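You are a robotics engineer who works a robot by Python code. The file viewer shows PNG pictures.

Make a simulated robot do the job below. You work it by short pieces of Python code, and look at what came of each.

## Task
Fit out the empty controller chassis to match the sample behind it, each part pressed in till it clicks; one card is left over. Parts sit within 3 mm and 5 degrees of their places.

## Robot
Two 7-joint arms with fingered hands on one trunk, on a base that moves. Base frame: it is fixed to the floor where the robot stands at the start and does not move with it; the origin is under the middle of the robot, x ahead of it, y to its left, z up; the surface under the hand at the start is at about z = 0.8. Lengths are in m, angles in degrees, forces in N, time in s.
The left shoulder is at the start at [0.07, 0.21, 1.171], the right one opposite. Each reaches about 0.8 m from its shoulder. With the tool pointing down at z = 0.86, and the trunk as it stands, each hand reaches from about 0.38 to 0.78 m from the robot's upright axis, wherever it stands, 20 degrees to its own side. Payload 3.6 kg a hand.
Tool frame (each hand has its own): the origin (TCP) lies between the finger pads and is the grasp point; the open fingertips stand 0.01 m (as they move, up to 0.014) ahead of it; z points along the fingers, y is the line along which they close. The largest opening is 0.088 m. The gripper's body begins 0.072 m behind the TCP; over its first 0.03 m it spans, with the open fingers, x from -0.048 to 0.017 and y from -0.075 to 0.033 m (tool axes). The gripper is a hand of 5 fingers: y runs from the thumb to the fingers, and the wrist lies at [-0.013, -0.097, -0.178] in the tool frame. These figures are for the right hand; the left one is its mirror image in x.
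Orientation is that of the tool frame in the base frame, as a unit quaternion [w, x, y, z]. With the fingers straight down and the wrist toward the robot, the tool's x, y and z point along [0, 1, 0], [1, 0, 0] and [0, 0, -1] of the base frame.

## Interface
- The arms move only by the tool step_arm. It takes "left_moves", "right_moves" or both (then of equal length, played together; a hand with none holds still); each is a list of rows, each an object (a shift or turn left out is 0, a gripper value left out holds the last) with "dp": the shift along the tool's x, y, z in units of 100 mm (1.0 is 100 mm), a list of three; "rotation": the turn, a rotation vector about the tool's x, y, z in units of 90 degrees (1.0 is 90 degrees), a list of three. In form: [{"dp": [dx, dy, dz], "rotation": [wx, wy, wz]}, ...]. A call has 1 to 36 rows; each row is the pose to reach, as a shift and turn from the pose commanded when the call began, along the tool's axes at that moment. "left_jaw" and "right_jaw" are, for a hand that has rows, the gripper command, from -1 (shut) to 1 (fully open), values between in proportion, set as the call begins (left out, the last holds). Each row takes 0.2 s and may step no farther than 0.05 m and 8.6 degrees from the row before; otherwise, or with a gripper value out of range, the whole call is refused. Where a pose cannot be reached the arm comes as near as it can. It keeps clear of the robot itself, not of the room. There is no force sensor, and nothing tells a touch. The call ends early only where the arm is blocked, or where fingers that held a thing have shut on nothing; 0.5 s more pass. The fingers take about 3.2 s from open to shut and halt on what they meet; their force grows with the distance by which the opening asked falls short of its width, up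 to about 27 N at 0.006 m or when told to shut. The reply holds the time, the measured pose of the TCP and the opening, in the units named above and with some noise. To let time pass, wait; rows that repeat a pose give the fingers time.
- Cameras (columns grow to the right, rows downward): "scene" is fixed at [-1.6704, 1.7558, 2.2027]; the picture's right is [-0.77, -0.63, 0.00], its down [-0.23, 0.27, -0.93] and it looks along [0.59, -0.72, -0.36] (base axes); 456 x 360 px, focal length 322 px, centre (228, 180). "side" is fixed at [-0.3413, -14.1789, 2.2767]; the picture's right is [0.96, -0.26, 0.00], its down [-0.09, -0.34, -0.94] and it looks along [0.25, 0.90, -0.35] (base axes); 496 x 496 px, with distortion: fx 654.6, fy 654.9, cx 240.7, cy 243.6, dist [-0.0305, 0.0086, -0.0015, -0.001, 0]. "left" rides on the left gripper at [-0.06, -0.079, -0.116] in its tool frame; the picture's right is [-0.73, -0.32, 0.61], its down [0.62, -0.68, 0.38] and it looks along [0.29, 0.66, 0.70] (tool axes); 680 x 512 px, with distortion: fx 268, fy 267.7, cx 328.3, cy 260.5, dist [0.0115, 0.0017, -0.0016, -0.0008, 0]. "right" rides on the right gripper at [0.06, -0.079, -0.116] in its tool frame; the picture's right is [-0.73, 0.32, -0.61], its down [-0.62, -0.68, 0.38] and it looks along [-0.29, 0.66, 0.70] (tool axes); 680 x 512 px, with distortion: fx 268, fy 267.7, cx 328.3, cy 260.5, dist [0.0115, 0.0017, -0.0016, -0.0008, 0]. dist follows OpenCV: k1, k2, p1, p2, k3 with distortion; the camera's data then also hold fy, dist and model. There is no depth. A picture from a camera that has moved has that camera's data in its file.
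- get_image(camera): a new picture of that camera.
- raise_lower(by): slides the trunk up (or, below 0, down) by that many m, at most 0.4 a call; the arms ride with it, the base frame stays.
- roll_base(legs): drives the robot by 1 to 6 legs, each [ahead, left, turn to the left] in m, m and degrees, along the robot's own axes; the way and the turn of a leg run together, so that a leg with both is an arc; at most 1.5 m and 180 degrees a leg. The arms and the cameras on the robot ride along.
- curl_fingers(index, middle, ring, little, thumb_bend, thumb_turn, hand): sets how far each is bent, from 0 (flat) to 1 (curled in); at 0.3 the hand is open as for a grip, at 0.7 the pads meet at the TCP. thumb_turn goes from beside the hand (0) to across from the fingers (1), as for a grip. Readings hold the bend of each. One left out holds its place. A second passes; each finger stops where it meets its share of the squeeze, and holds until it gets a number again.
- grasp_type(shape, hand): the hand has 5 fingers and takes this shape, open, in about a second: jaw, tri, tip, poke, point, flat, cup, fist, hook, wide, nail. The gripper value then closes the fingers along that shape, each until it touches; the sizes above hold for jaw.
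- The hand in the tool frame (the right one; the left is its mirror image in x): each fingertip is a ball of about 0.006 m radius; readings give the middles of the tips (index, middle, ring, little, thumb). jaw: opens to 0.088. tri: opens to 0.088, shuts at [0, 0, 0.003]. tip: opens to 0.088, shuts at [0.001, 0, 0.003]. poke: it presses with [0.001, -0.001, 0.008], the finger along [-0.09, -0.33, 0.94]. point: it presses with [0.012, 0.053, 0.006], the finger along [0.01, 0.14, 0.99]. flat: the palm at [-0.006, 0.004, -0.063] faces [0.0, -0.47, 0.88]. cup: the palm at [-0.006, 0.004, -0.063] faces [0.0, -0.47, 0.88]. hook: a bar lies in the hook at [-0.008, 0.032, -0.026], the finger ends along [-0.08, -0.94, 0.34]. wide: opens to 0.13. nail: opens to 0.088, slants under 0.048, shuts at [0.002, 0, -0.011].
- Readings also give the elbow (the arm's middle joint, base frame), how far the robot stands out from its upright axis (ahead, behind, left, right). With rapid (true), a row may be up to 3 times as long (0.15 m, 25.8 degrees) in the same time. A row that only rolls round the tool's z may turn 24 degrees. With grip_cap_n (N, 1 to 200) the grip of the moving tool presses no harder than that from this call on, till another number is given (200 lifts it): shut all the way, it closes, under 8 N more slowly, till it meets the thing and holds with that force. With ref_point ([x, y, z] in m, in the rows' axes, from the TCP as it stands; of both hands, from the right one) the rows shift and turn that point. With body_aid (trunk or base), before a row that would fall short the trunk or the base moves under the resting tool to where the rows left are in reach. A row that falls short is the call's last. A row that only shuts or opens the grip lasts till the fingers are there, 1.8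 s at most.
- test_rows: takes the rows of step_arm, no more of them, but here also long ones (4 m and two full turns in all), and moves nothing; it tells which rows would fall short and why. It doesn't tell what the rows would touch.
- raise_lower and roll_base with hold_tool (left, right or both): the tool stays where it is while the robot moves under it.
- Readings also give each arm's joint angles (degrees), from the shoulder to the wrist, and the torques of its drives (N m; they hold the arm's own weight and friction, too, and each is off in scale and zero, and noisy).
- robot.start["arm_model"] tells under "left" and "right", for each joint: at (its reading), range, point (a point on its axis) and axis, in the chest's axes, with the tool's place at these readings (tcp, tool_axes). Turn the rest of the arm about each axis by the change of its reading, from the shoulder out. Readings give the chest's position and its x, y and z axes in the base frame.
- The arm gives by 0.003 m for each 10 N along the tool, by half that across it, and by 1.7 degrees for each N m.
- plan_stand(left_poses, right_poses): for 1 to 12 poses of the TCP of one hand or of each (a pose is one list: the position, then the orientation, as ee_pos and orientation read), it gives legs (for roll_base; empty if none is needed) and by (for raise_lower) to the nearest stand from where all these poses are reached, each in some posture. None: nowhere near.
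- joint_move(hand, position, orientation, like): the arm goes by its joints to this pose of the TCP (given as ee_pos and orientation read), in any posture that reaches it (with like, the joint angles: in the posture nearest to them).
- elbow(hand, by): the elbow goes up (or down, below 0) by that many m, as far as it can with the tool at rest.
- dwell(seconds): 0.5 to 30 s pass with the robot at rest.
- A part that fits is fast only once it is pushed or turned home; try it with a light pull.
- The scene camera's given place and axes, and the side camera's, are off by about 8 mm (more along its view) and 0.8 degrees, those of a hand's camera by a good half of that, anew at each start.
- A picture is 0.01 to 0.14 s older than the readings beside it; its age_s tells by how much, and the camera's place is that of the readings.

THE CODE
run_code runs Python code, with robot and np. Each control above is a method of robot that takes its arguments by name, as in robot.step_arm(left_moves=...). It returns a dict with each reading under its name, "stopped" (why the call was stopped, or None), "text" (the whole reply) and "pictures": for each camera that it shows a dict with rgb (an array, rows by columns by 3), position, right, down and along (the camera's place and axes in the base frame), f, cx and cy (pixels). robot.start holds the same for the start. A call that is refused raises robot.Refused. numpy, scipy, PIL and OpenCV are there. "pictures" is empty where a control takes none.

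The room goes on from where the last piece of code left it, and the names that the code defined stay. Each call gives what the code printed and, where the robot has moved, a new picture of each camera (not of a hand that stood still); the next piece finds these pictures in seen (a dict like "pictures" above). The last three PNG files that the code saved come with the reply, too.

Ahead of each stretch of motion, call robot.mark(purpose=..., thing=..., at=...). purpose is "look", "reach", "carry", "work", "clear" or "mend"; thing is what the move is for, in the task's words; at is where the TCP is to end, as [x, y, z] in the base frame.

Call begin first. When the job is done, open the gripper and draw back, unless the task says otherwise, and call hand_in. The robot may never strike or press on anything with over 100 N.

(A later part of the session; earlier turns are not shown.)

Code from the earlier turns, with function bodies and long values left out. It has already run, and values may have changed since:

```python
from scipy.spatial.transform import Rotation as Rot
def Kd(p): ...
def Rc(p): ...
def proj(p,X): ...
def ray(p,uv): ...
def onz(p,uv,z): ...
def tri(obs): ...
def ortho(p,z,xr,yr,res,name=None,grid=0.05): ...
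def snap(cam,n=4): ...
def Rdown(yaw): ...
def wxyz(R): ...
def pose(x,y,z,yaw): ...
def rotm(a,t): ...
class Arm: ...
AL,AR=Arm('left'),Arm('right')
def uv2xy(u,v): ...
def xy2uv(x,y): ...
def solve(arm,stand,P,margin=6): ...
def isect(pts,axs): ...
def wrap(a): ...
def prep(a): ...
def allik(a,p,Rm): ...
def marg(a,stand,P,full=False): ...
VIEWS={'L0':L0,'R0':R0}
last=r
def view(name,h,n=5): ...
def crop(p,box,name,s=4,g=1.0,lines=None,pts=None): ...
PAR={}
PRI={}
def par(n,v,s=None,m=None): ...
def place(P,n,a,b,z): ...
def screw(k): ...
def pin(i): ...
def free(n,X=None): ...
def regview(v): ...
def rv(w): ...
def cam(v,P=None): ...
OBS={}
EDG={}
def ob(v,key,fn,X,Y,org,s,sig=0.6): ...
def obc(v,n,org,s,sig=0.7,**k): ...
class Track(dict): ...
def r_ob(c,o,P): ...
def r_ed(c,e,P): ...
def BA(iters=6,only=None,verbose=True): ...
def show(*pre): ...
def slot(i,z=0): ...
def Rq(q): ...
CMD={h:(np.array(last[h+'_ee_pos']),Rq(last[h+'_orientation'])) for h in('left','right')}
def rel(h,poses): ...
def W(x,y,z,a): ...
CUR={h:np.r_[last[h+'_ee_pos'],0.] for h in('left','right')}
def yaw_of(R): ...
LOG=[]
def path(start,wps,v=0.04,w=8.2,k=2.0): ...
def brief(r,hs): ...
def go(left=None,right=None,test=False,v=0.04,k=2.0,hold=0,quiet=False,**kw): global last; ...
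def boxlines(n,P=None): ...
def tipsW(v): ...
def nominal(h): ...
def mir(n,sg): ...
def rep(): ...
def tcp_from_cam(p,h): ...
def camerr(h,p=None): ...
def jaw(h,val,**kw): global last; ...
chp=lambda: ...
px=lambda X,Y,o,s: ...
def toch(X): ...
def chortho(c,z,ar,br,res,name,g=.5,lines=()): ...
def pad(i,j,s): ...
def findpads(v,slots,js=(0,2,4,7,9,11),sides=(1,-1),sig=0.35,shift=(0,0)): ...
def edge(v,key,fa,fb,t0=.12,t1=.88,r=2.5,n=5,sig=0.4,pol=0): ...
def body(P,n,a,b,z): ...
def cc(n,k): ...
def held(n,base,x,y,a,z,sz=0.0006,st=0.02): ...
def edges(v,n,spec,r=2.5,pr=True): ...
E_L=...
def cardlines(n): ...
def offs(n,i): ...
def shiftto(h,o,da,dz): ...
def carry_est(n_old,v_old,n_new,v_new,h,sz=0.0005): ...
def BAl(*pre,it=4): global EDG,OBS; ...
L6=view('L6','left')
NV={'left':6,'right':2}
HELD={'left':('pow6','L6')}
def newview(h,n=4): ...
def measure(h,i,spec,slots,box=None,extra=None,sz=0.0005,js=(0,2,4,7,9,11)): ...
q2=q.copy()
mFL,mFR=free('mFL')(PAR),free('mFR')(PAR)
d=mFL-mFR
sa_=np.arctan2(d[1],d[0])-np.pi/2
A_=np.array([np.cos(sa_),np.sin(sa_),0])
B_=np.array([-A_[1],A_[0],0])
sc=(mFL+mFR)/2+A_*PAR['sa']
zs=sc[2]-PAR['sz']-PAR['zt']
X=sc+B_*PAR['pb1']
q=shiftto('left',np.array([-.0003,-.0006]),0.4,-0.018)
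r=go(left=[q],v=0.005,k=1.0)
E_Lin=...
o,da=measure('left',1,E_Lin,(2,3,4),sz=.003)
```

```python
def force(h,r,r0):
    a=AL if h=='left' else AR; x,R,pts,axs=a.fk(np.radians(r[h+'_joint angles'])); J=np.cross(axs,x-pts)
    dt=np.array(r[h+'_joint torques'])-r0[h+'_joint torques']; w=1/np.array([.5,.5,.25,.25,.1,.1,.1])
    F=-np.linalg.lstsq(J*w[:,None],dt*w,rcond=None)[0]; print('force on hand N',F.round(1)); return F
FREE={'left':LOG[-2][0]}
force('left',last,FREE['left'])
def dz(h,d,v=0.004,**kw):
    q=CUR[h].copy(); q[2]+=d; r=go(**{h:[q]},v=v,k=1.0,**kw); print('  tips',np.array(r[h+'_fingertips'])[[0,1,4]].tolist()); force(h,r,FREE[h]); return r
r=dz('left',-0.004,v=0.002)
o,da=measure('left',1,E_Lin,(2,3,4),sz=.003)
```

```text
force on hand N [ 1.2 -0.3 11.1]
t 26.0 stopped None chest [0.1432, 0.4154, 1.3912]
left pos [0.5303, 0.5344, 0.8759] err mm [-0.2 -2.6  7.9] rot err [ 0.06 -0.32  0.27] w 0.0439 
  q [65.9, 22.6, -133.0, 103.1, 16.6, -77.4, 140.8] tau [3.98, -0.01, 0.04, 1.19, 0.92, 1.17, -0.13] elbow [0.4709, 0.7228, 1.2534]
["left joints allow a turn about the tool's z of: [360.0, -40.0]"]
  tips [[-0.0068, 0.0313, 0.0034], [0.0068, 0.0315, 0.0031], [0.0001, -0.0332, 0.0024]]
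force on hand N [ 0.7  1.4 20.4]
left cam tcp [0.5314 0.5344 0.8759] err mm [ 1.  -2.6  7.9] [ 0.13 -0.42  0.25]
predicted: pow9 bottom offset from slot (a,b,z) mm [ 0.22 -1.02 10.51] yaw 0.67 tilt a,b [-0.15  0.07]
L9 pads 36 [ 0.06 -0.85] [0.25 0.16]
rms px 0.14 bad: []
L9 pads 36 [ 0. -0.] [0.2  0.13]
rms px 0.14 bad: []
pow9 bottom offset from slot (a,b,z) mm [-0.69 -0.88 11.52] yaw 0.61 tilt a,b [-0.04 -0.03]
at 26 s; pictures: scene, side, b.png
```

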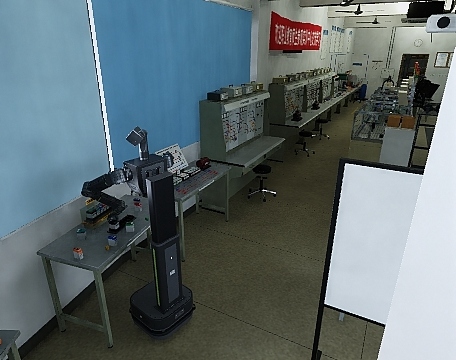

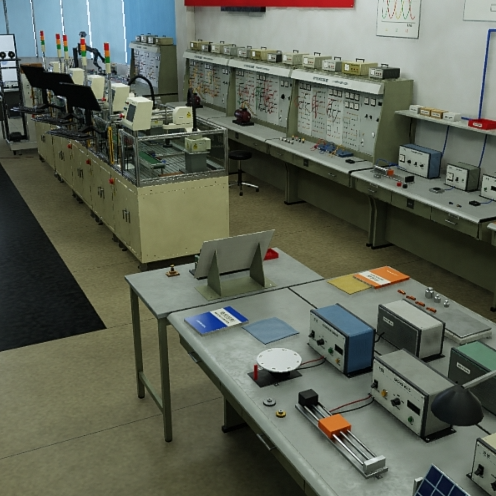

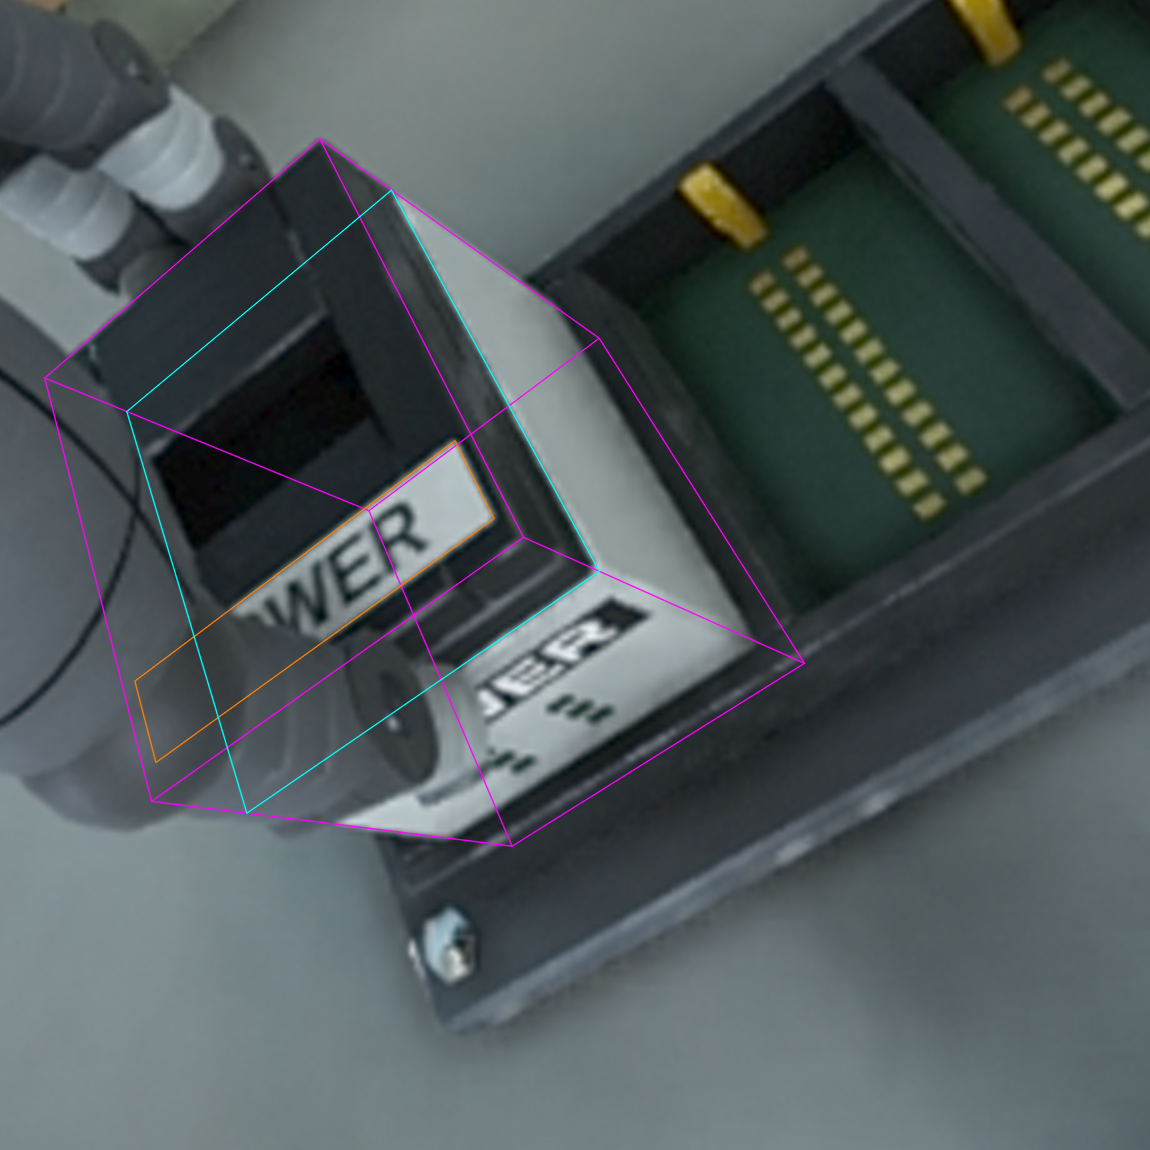

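```python
r=dz('left',0.0105,v=0.004)
o,da=measure('left',1,E_Lin,(2,3,4),sz=.003)
```

```text
t 27.2 stopped None chest [0.1462, 0.4149, 1.3908]
left pos [0.5291, 0.5346, 0.8786] err mm [-1.4 -2.4  0.1] rot err [ 0.25 -0.04  0.01] w 0.0436 
  q [66.2, 23.3, -132.9, 104.2, 16.5, -77.7, 140.4] tau [11.24, 2.23, 2.42, 2.64, 0.06, -1.09, -0.01] elbow [0.4728, 0.7229, 1.2542]
["left joints allow a turn about the tool's z of: [360.0, -40.0]"]
  tips [[-0.0077, 0.0305, 0.0039], [0.0066, 0.032, 0.0031], [-0.0012, -0.0328, 0.0031]]
force on hand N [ 3.2 -3.5 -4.2]
left cam tcp [0.5308 0.5361 0.8781] err mm [ 0.3 -0.9 -0.4] [ 0.08 -0.09 -0.08]
predicted: pow10 bottom offset from slot (a,b,z) mm [-1.11  1.05 13.75] yaw 0.29 tilt a,b [ 0.29 -0.11]
L10 pads 36 [-0.89  0.17] [0.29 0.17]
rms px 0.59 bad: [(('L10', 'epow10BRc-BRb'), [2.5, 5.2, -0.4, -0.3, -0.4])]
L10 pads 36 [-0.01  0.  ] [0.24 0.12]
rms px 0.17 bad: []
pow10 bottom offset from slot (a,b,z) mm [-0.66 -0.84 11.51] yaw 0.49 tilt a,b [0.02 0.04]
at 27 s; pictures: scene, side, b.png
```

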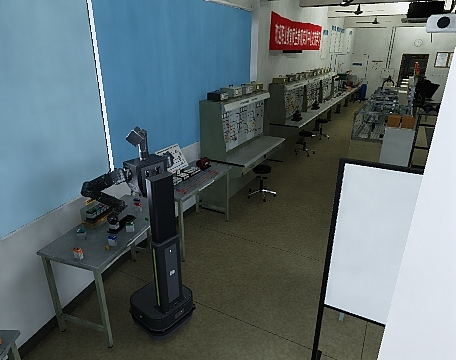

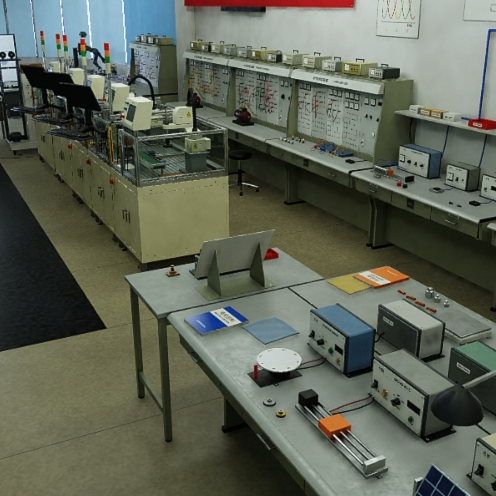

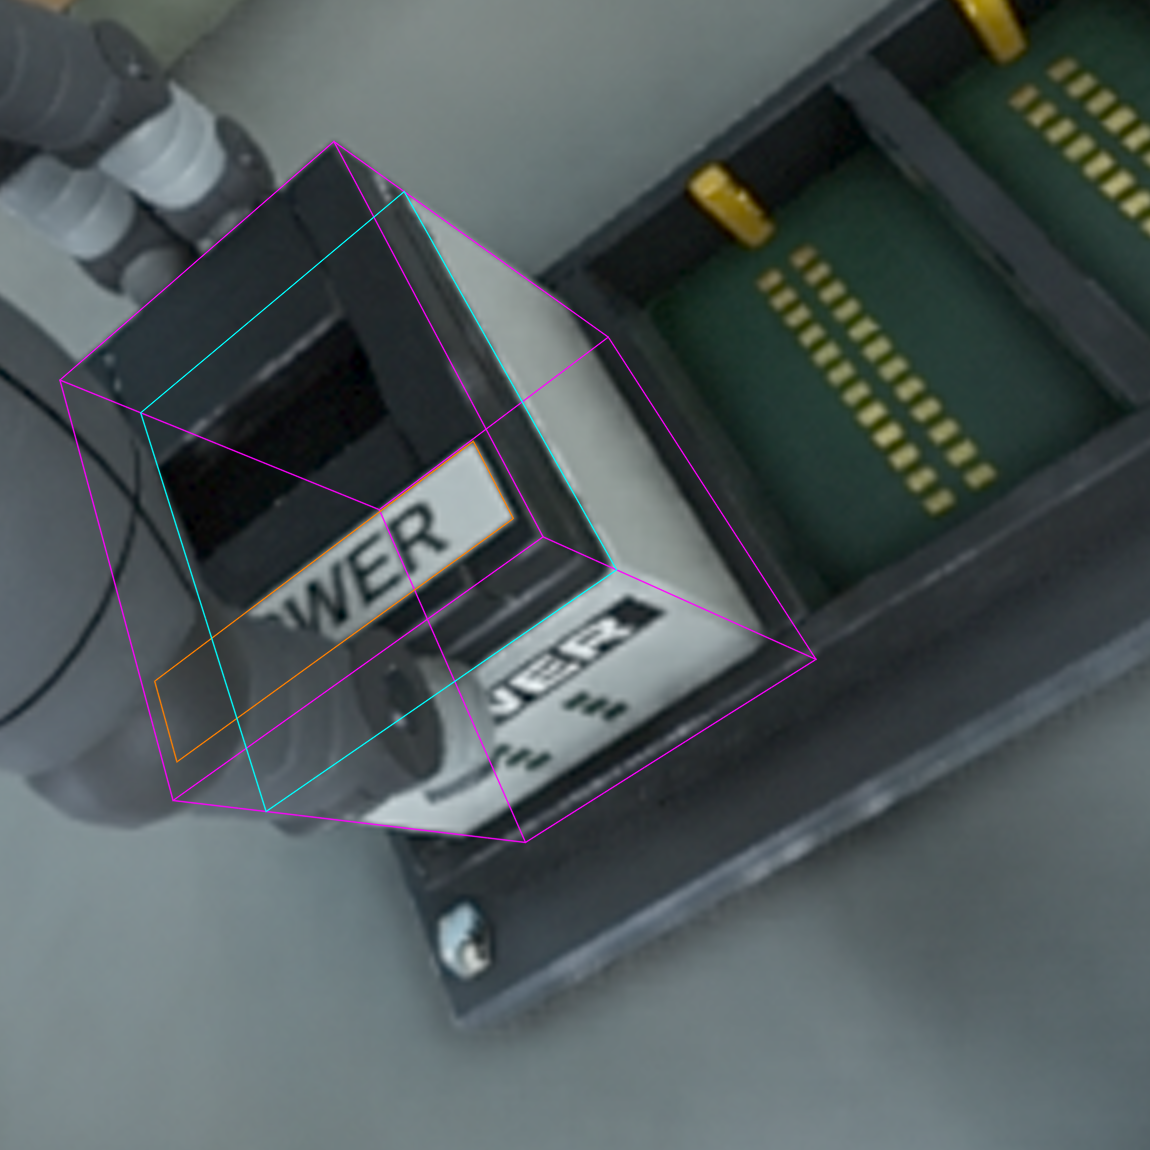

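```python
E_Lin[0]=('BRc-BRb',.28,.5)
r=dz('left',0.002,v=0.002)
o,da=measure('left',1,E_Lin,(2,3,4),sz=.003)
import os; os.remove('b.png')
```

```text
t 27.8 stopped None chest [0.1469, 0.4152, 1.3906]
left pos [0.5289, 0.5345, 0.8789] err mm [-1.6 -2.5 -1.6] rot err [ 0.25 -0.04 -0.05] w 0.0442 
  q [66.2, 23.3, -132.9, 104.4, 16.5, -77.9, 140.4] tau [11.66, 1.87, 3.5, 3.06, -0.06, -1.29, 0.03] elbow [0.4728, 0.7229, 1.2542]
["left joints allow a turn about the tool's z of: [360.0, -40.0]"]
  tips [[-0.0073, 0.032, 0.003], [0.0065, 0.0322, 0.0038], [-0.0012, -0.0328, 0.0031]]
force on hand N [ 3.8 -3.2 -8.1]
left cam tcp [0.5305 0.536  0.8784] err mm [ 0.1 -1.  -2.1] [ 0.11 -0.04 -0.13]
predicted: pow11 bottom offset from slot (a,b,z) mm [-0.94 -0.81 11.8 ] yaw 0.43 tilt a,b [0.06 0.  ]
L11 pads 36 [-0.75  0.17] [0.3 0.2]
rms px 0.18 bad: []
L11 pads 36 [-0.01  0.01] [0.26 0.17]
rms px 0.19 bad: []
pow11 bottom offset from slot (a,b,z) mm [-0.57 -0.78 11.5 ] yaw 0.45 tilt a,b [-0.02  0.01]
at 28 s; pictures: scene, side
```

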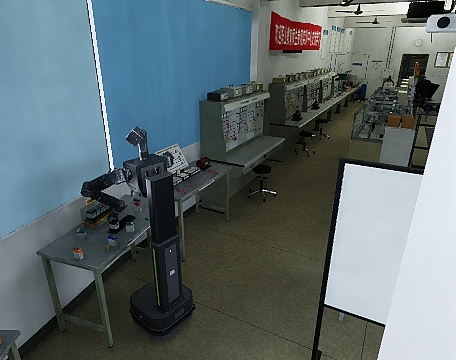

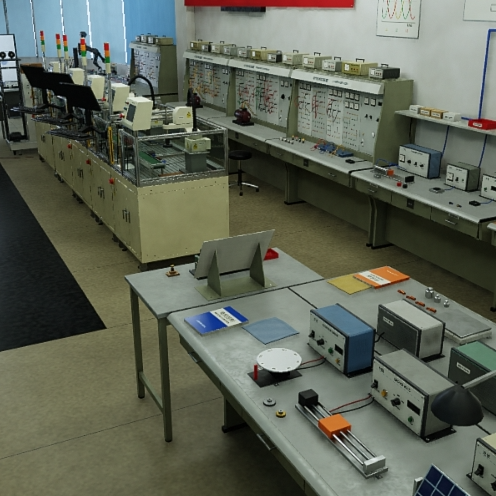

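```python
OFF={'left':np.array([0.0002,-0.0015,0.001]),'right':np.array([0,-0.0008,0.0007])}
SEAT={'pow':'pow11'}
def at(h,x,y,z,a,*v): return (*(np.array([x,y,z])-OFF[h]),a,*v)
def up(h,z,v=0.03): q=CUR[h].copy(); q[2]=z; return (*q,v)
robot.mark(purpose='clear',thing='POWER card',at=[0.53,0.535,0.93])
r=jaw('left',0.7)
x,y=PAR['cpu_x'],PAR['cpu_y']
wl=[up('left',.925),(.575,.67,.95,35),at('left',x,y,.925,43.8),at('left',x,y,.868,43.8,.025)]
robot.mark(purpose='reach',thing='CPU card',at=[x,y,0.868])
r=go(left=wl,left_jaw=1)
v=newview('left'); crop(cam(v),(270,220,500,450),'b.png',5,.6,cardlines('cpu'))
```

```text
t 29.4 stopped None chest [0.1462, 0.4151, 1.3907]
left pos [0.5284, 0.536, 0.8808] err mm [-2.1 -1.   0.3] rot err [0.16 0.03 0.01] w 0.0742 
  q [66.5, 23.5, -132.8, 104.7, 16.8, -78.0, 140.3] tau [10.48, 0.17, 3.13, 1.82, -0.32, -0.35, 0.03] elbow [0.4713, 0.7259, 1.2588]
["left joints allow a turn about the tool's z of: [360.0, -40.0]"]
  tips [[-0.0074, 0.0436, 0.0033], [0.0069, 0.0447, 0.0034], [0.0209, -0.0051, -0.0478], [0.0308, -0.0064, -0.0533], [-0.0005, -0.0437, 0.0026]] [0.36, 0.36, 0.96, 0.97, 0.37, 0.98]
t 33.1 stopped None chest [0.1452, 0.4163, 1.391]
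left pos [0.6245, 0.7669, 0.8694] err mm [ 0.1 -1.7  2.4] rot err [ 0.26  0.02 -0.11] w 0.0878 
  q [64.5, 47.3, -122.1, 84.3, 22.8, -54.9, 129.4] tau [11.13, 2.59, 3.5, 0.2, -0.27, -0.36, 0.0] elbow [0.4125, 0.8324, 1.2825]
["left joints allow a turn about the tool's z of: [140.0, -100.0]"]
left cam tcp [0.6259 0.7683 0.8681] err mm [ 1.5 -0.3  1.1] [ 0.06 -0.07 -0.22]
at 33 s; pictures: scene, left, side, b.png
```

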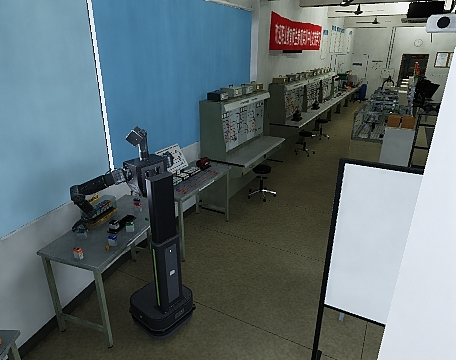

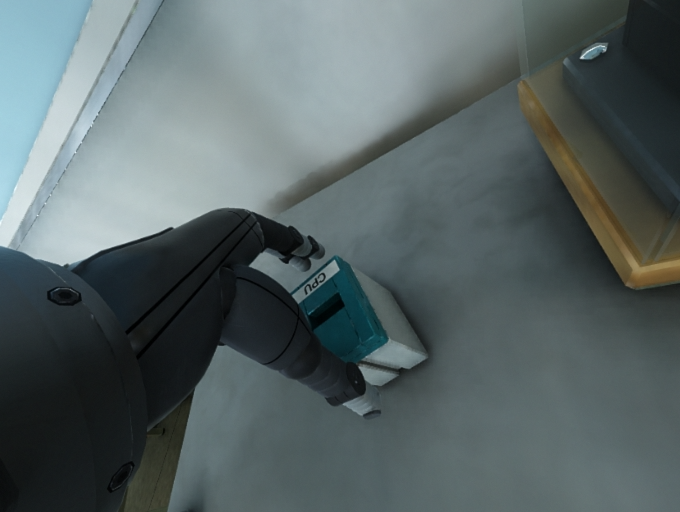

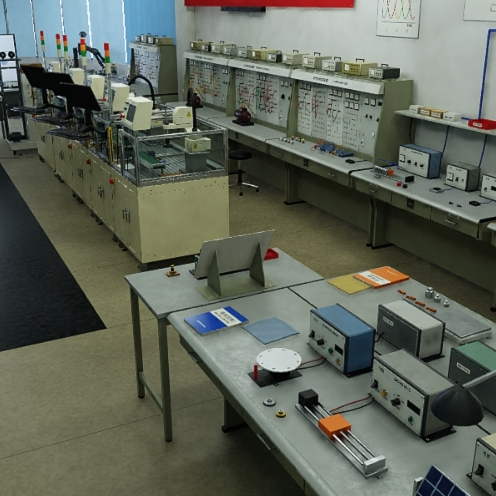

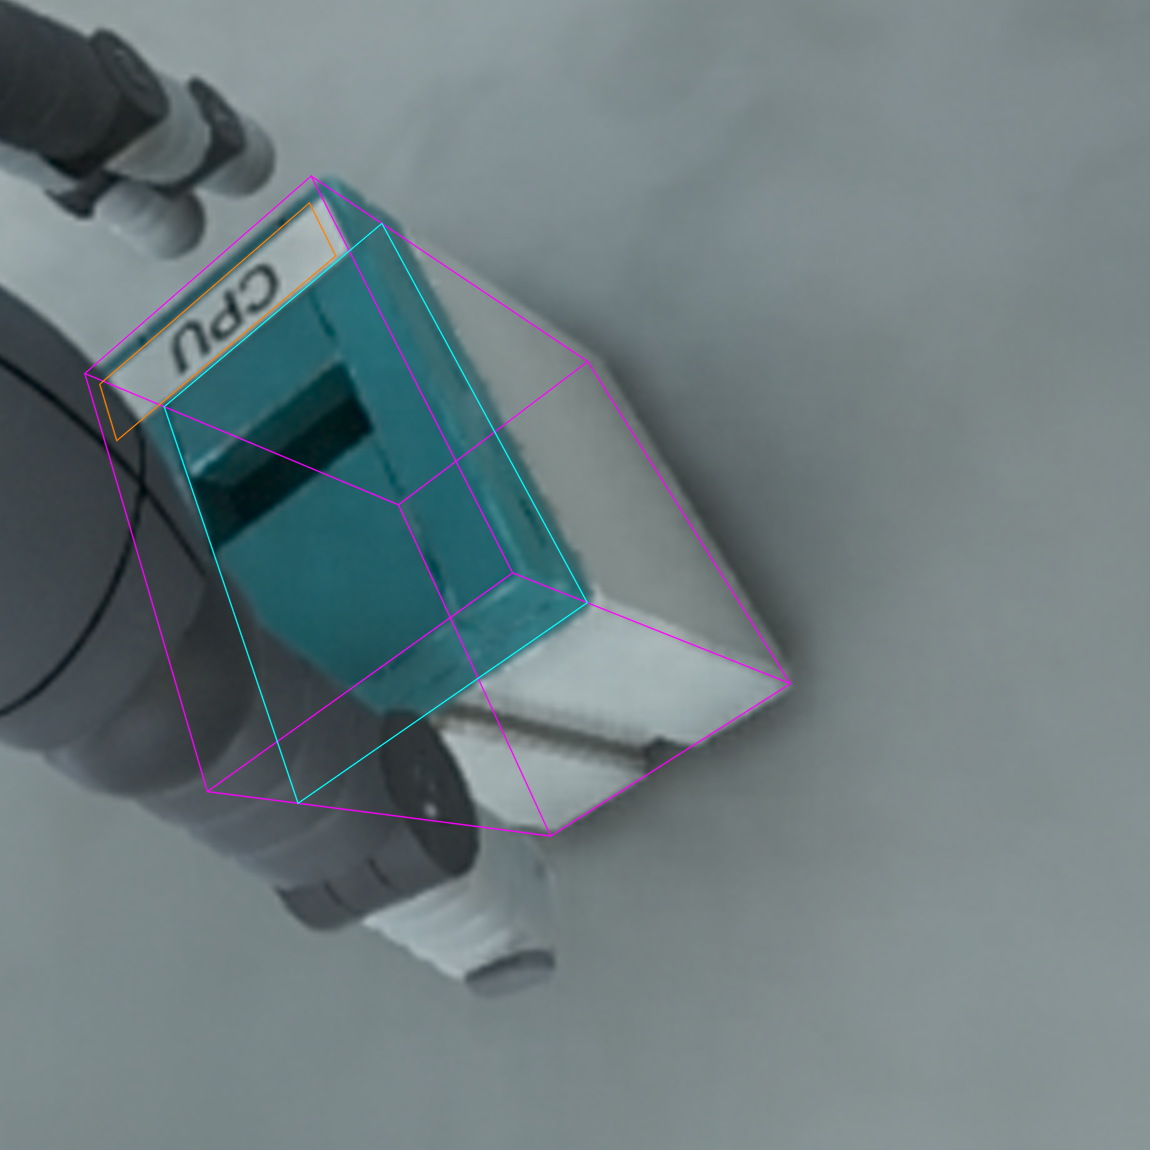

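```python
E_C=[('BLb-BRb',.08,.35),('BRb-BLb',.08,.35),'FLb-BLb','FLc-BLc','FLc-FLb',('BLc-BRc',.08,.35),('FLt-FRt',.1,.8),('BLl-BRl',.1,.85),('FLl-FRl',.1,.85),('BRb-BRc',.08,.3)]
for it in range(2):
    edges('L12','cpu',[e for e in E_C if it or e[0] not in('FLt-FRt','BRb-BRc')],r=2.5 if it==0 else 1.,pr=it); BAl('L12','cpu')
BA(4); rep()
def intool(n,v,h):
    x,R=tcp_from_cam(VIEWS[v],h); x=x+np.array([PAR[f'{v}_t{i}'] for i in range(3)]); top=body(PAR,n,0,0,PAR['H']); d=top-x; da=(np.degrees(PAR[n+'_a'])-yaw_of(R)+90)%180-90
    print(n,'top centre in tool mm',(R.inv().apply(d)*1000).round(1),'yaw',round(da,2)); return d,da
d,da=intool('cpu','L12','left')
```

```text
rms px 0.67 bad: [(('L12', 'ecpuFLc-FLb'), [3.9, 0.0, 0.1, 0.0, 0.1])]
L12 cpu {'BLb-BRb': [0.1, 0.1, 0.0, 0.0, 0.2], 'BRb-BLb': [-0.2, -0.1, -0.1, -0.2, -0.1], 'FLb-BLb': [-0.2, -0.1, -0.2, -0.2, -0.2], 'FLc-BLc': [-0.2, -0.2, -0.5, -0.4, -0.6], 'FLc-FLb': [0.1, 0.0, 0.0, 0.0, 0.1], 'BLc-BRc': [-0.4, -0.2, -0.2, -0.1, -0.2], 'FLt-FRt': [-0.9, -0.9, -0.9], 'BLl-BRl': [0.0, 0.0, 0.1, 0.1, 0.1], 'FLl-FRl': [0.0, 0.0, 0.0, 0.1, 0.0], 'BRb-BRc': [0.6, 0.5, 0.4, 0.6]}
rms px 0.26 bad: []
rms px 0.22 bad: [(('L0', 'orangeFRt'), [-0.9, 1.5]), (('R0', 'redBRt'), [-0.3, 1.3])]
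left_t0=0.3±0.6  left_r0=-0.47±0.08°  left_t1=-1.2±0.5  left_r1=0.01±0.08°  left_t2=-9.0±0.8  left_r2=-0.09±0.06°  right_t0=4.7±0.7  right_r0=0.35±0.10°  right_t1=0.7±0.6  right_r1=-0.36±0.11°  right_t2=0.3±0.9  right_r2=-0.67±0.08°  b0_0=-1.1±1.0  b0_1=-0.0±1.2  b0_2=-0.04±0.10°
zt=802.3±1.0  D=57.0±0.2  H=74.3±0.3  Wio=28.9±0.2  Wcpu=40.7±0.2  Wpow=49.2±0.2  sa=35.9±0.2  sb=137.7±0.3  sz=11.1±0.8  pa=27.5±0.3  pz=30.3±0.9  pb1=98.1±0.2  pb2=45.0±0.3  pb3=2.2±0.3  pb4=-34.5±0.3  pb5=-71.3±0.3  pb6=-108.2±0.3  fi_0=7.7±0.4  fi_1=49.0±0.7  fi_2=2.4±0.7  fm_0=-6.9±0.5  fm_1=49.5±0.7  fm_2=2.7±0.7  ft_0=-1.9±1.3  ft_1=-56.7±0.7  ft_2=3.7±2.6  smp_x=736.7±0.6  smp_y=609.5±0.5  smp_a=19.87±0.48°  smp_z=72.2±0.6  smp_ta=-0.1±1.0  smp_tb=-0.0±1.0
pow_x=626.3±0.5  pow_y=892.3±0.5  pow_a=112.00±0.18°  cpu_x=625.1±0.5  cpu_y=766.4±0.5  cpu_a=222.81±0.23°  blue_x=355.7±0.8  blue_y=663.3±0.9  blue_a=21.30±0.75°  red_x=676.4±0.7  red_y=190.5±0.5  red_a=17.38±0.29°  green_x=427.8±0.8  green_y=456.5±0.8  green_a=40.94±0.95°  orange_x=400.0±1.1  orange_y=915.3±1.6  orange_a=11.92±1.08°  ch_x=563.2±0.6  ch_y=442.6±0.4  ch_a=19.76±0.08°  pow5_x=531.0±0.5  pow5_y=533.5±0.4  pow5_a=18.89±0.21°  pow5_z=46.1±0.3  pow5_ta=-1.9±2.3  pow5_tb=7.2±2.6  pow6_x=529.1±0.5  pow6_y=536.2±0.4  pow6_a=19.35±0.21°  pow6_z=32.0±0.3  pow6_ta=0.8±2.3  pow6_tb=6.6±2.6  pow7_x=529.9±0.5  pow7_y=534.1±0.6  pow7_a=20.48±0.28°  pow7_z=23.6±0.3  pow7_ta=0.7±3.4  pow7_tb=9.4±5.5  pow8_x=529.7±0.5  pow8_y=534.0±0.6  pow8_a=20.25±0.28°  pow8_z=12.1±0.4  pow8_ta=0.5±3.8  pow8_tb=0.7±6.8  pow9_x=529.8±0.5  pow9_y=534.1±0.6  pow9_a=20.31±0.28°  pow9_z=11.7±0.4  pow9_ta=1.0±3.7  pow9_tb=2.4±6.7  pow10_x=529.8±0.5  pow10_y=534.1±0.6  pow10_a=20.19±0.28°  pow10_z=11.7±0.4  pow10_ta=2.0±3.8  pow10_tb=3.8±6.7  pow11_x=529.9±0.5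  pow11_y=534.2±0.6  pow11_a=20.16±0.30°  pow11_z=11.6±0.4  pow11_ta=1.4±3.7  pow11_tb=3.2±6.5
cpu top centre in tool mm [-1.3 -2.  -7.9] yaw -0.77
at 33 s; pictures: none, as the robot has not moved
```

```python
def rep(): show('left','right'); show('zt','D','H','W','pb','qz','cap','l_','ch')
def close_at(h,d,da,gain=0.8,val=-1,**kw):
    q=CUR[h].copy(); q[:2]+=gain*np.array(d[:2]); q[3]+=da
    if np.linalg.norm(d[:2])>0.0015 or abs(da)>1.5: go(**{h:[q]},k=0.5,quiet=True,**{h+'_jaw':0.65})
    return jaw(h,val,**kw)
r=close_at('left',d,da)
v=newview('left'); held('cpu13','cpu',PAR['cpu_x'],PAR['cpu_y'],np.degrees(PAR['cpu_a']),0,sz=.0002,st=.005); HELD['left']=('cpu13',v)
E_C=[e for e in E_C if e[0] not in('FLt-FRt',)]
for it in range(2): edges(v,'cpu13',E_C[:-1],r=1.5,pr=False); BAl(v,'cpu13')
intool('cpu13',v,'left'); crop(cam(v),(270,220,500,450),'b.png',5,.6,cardlines('cpu13'))
s2=slot(2)
wl=[(*CUR['left'][:2],.90,42,.03),(.56,.68,.965,-35),(.525,.57,.975,-110),at('left',*s2[:2],.975,-160.2),at('left',*s2[:2],.962,-160.2,.015)]
go(left=wl,test=True)
```

```text
t 35.2 stopped None chest [0.1455, 0.4166, 1.3909]
left pos [0.6257, 0.7664, 0.8686] err mm [ 1.7 -0.4  1.6] rot err [0.15 0.06 0.04] w 0.0501 
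  q [64.4, 47.1, -122.1, 84.3, 22.5, -54.8, 129.3] tau [10.96, 3.69, 3.73, 0.24, -0.43, -0.39, 0.04] elbow [0.4166, 0.8341, 1.2768]
["left joints allow a turn about the tool's z of: [140.0, -100.0]"]
  tips [[-0.0075, 0.0323, 0.004], [0.0067, 0.0319, 0.0034], [0.0206, -0.0053, -0.0517], [0.0297, -0.0073, -0.0554], [-0.0011, -0.0317, 0.0035]] [0.45, 0.46, 0.99, 1.0, 0.48, 0.99]
left cam tcp [0.6255 0.7651 0.8665] err mm [ 1.5 -1.7 -0.5] [0.05 0.06 0.09]
rms px 0.51 bad: []
rms px 0.42 bad: []
cpu13 top centre in tool mm [ 0.7  1.4 -9.5] yaw 1.5
29 left hand would fall short: row 25, 26, 27, 28, 29 (row 25: joint 6, 7 at its end (1 is at the shoulder); short by 0.006 m and 157.0 degrees; another posture of the arm reaches the last pose; with body_aid the robot looks for a place from which the rows are in reach)
left fingertips at the last pose, as now bent (base frame): [[0.514, 0.481, 0.958], [0.519, 0.467, 0.959], [0.56, 0.467, 1.014], [0.564, 0.459, 1.018], [0.577, 0.497, 0.959]]
at 35 s; pictures: scene, left, side, b.png
```

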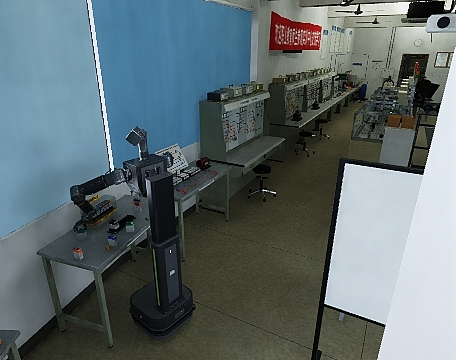

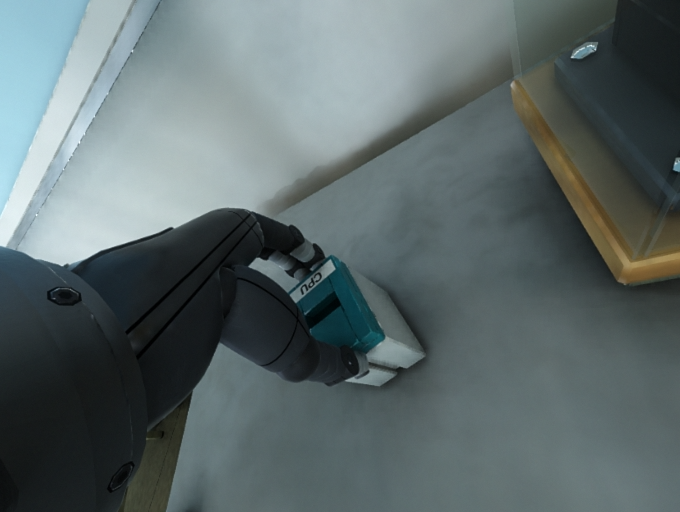

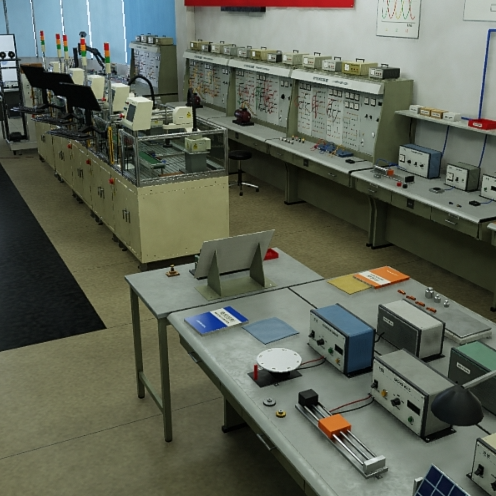

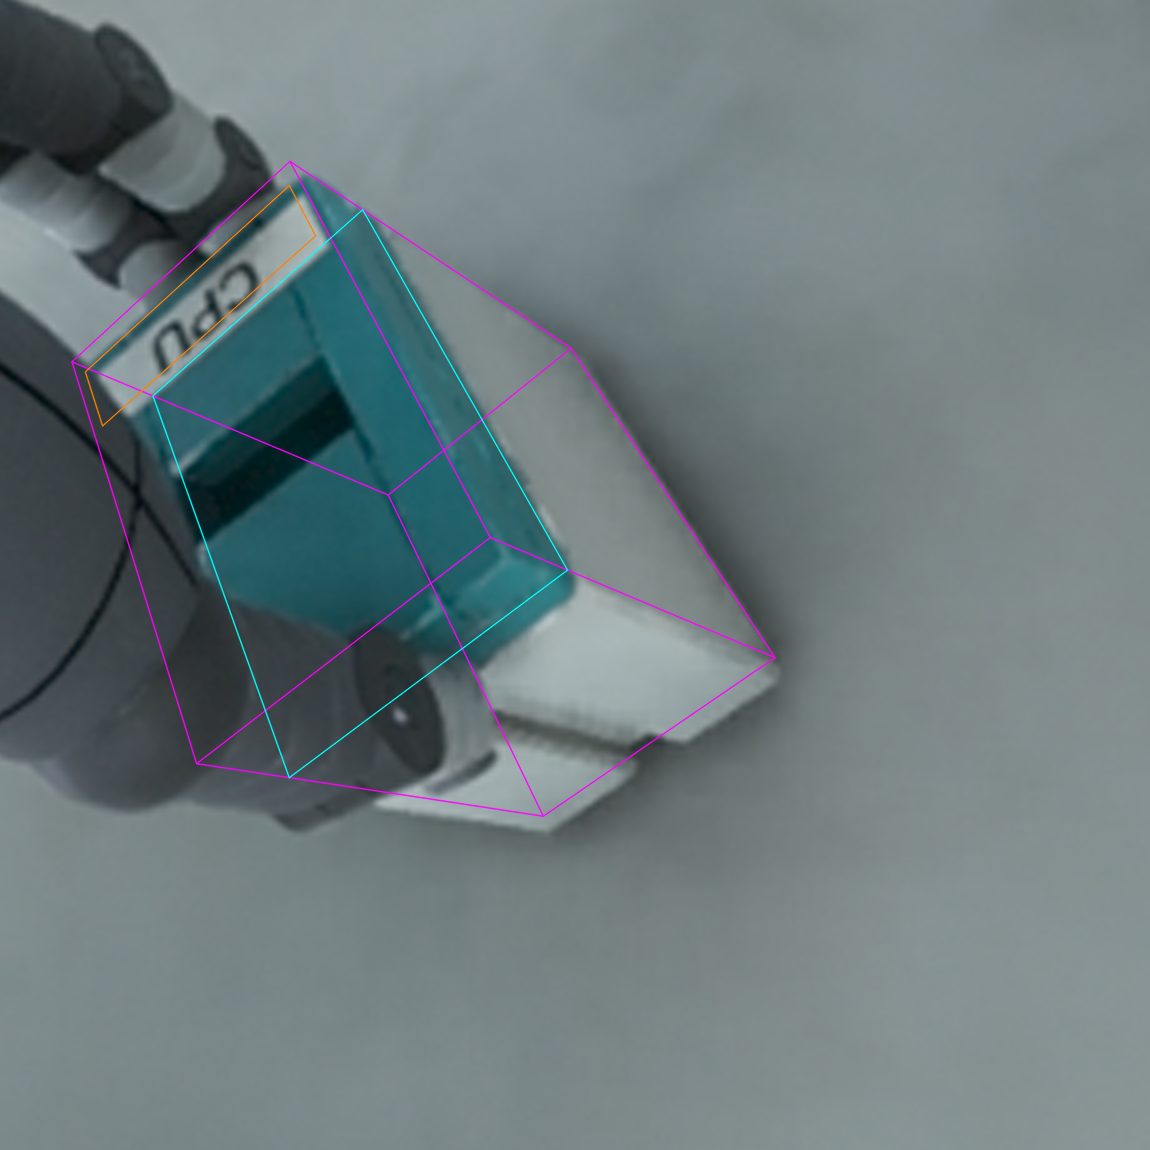

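```python
def rel(h,poses):
    p0,R0_=CMD[h]; out=[]; prev=np.zeros(3)
    for p,R in poses:
        w=(R0_.inv()*R).as_rotvec(); t=np.linalg.norm(w)
        if t>1e-6:
            w2=w*(t-2*np.pi)/t
            if np.linalg.norm(w2-prev)<np.linalg.norm(w-prev): w=w2
        prev=w; out.append({'dp':(R0_.inv().apply(np.array(p)-p0)*10).tolist(),'rotation':(w/(np.pi/2)).tolist()})
    return out
def edges(v,n,spec,r=2.5,pr=True):
    out={}; c=cam(v)
    for s in spec:
        s=(s,) if isinstance(s,str) else s; a,b=s[0].split('-'); pol=0
        if a[-1]==b[-1] and a[-1] in 'lc':
            A,B=cc(n,a)(PAR),cc(n,b)(PAR); M=(A+B)/2
            Q=body(PAR,n,(PAR['la0']+PAR['la1'])/2,0,PAR['H']) if a[-1]=='l' else M-[0,0,.01]
            u=proj(c,[A,B,M,Q]); d=u[1]-u[0]; pol=np.sign(np.array([-d[1],d[0]])@(u[3]-u[2]))
        out[s[0]]=edge(v,n+s[0],cc(n,a),cc(n,b),*s[1:3],r=r,pol=pol)
    if pr: print(v,n,out)
def fit(v,n,spec,rs=(6,3,1.5),pre=None):
    for r_ in rs:
        if pre: pre()
        edges(v,n,spec,r=r_,pr=False); BAl(v,n)
E_C=[('BLb-BRb',.08,.35),('BRb-BLb',.08,.35),'FLb-BLb','FLc-BLc',('FLc-FLb',.3,.88),('BLc-BRc',.08,.33),('BLl-BRl',.1,.85),('FLl-FRl',.1,.85),('BRb-BRc',.08,.5)]
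fit('L13','cpu13',E_C); intool('cpu13','L13','left'); crop(cam('L13'),(270,220,500,450),'b.png',4,.6,cardlines('cpu13'))
go(left=wl,test=True)
go(left=wl+[at('left',*s2[:2],.87,-160.2)],test=True)
```

```text
rms px 0.15 bad: []
rms px 0.15 bad: []
rms px 0.15 bad: []
cpu13 top centre in tool mm [-0.3 -1.4 -9.9] yaw 0.83
29 every row is in reach
left fingertips at the last pose, as now bent (base frame): [[0.514, 0.481, 0.958], [0.519, 0.467, 0.959], [0.56, 0.467, 1.014], [0.564, 0.459, 1.018], [0.577, 0.497, 0.959]]
31 every row is in reach
left fingertips at the last pose, as now bent (base frame): [[0.514, 0.481, 0.866], [0.519, 0.468, 0.867], [0.56, 0.467, 0.922], [0.564, 0.459, 0.926], [0.577, 0.497, 0.867]]
at 35 s; pictures: scene, side, b.png
```

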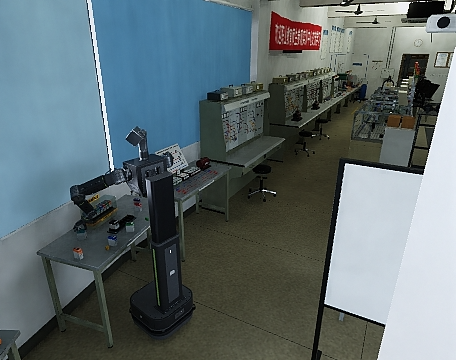

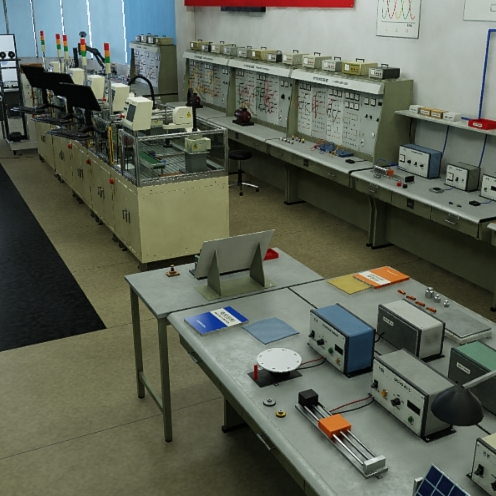

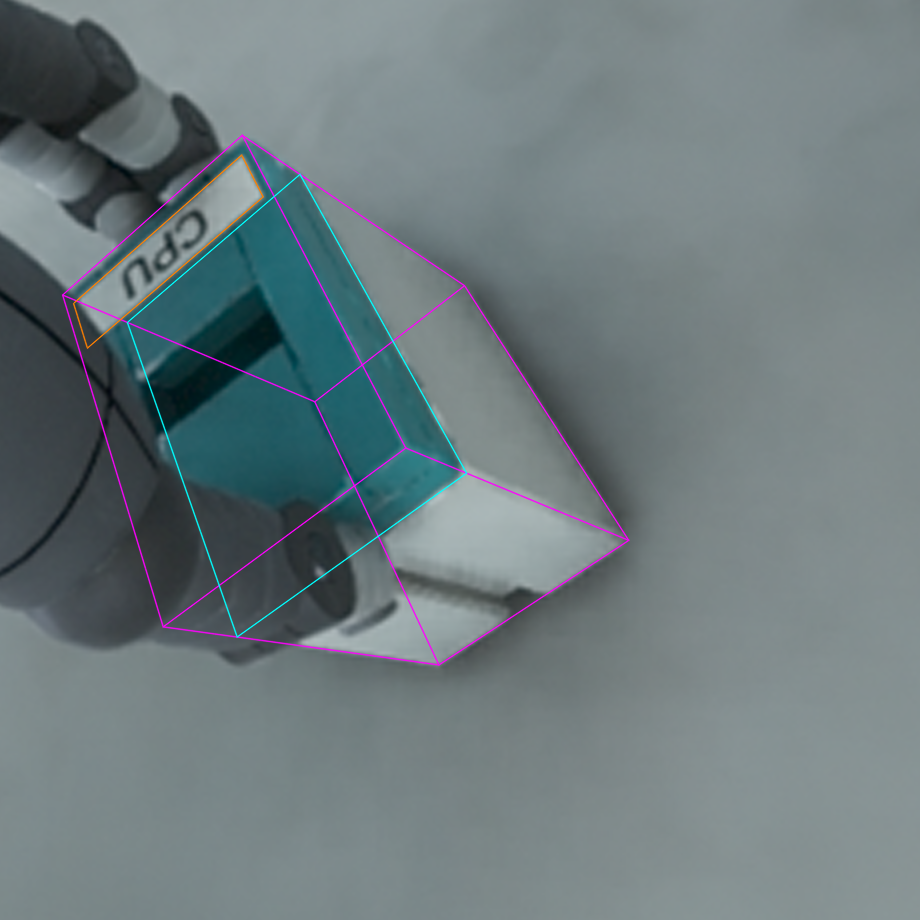

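```python
def regview(v):
    for i in range(3): par(f'{v}_t{i}',0,0.0009); par(f'{v}_r{i}',0,0.0015)
    VIEWS[v]['Rn']=Rot.from_matrix(Rc(VIEWS[v])).as_matrix()
for v_ in VIEWS:
    if v_[0]!='T':
        for i in range(3): PRI[f'{v_}_t{i}']=(0,.0009); PRI[f'{v_}_r{i}']=(0,.0015)
def target(h,i,zb,flip=0):
    n,v=HELD[h]; x,R=tcp_from_cam(VIEWS[v],h); x=x+np.array([PAR[f'{v}_t{k}'] for k in range(3)])
    dyaw=np.degrees(wrap(PAR['ch_a']-PAR[n+'_a']))+flip; d=Rot.from_euler('z',dyaw,degrees=True).apply(x-body(PAR,n,0,0,0))
    return np.r_[slot(i,zb)+d-OFF[h],CUR[h][3]+dyaw]
T=target('left',2,.046,-360); print(T)
wl=[(*CUR['left'][:2],.90,42,.03),(.56,.68,.965,-35),(.525,.57,.975,-110),(*T[:2],.975,T[3]),(*T,.02)]
robot.mark(purpose='carry',thing='CPU card',at=[T[0],T[1],0.878])
r=go(left=wl); FREE['left']=r
v=newview('left'); carry_est('cpu13','L13','cpu14',v,'left',sz=.001); HELD['left']=('cpu14',v); offs('cpu14',2)
crop(cam(v),(270,150,600,480),'b.png',4,.55,cardlines('cpu14')+cardlines('pow11'),chp())
```

```text
[   0.54638088    0.48595552    0.91179398 -161.16242685]
t 43.5 stopped None chest [0.1457, 0.4152, 1.3896]
left pos [0.5436, 0.4829, 0.9123] err mm [-2.8 -3.1  0.5] rot err [ 0.07  0.09 -0.19] w 0.0476 
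  q [67.4, 16.9, -113.2, 66.5, 118.0, -69.7, -121.8] tau [13.89, 0.31, 4.31, 0.81, 0.39, -0.35, -0.01] elbow [0.4869, 0.6872, 1.2641]
["left joints allow a turn about the tool's z of: [90.0, -70.0]"]
left cam tcp [0.5436 0.4829 0.9138] err mm [-2.7 -3.   2. ] [ 0.11  0.16 -0.1 ]
cpu14 bottom offset from slot (a,b,z) mm [-3.44 -0.19 47.29] yaw -0.19 tilt a,b [ 0.08 -0.  ]
at 44 s; pictures: scene, left, side, b.png
```

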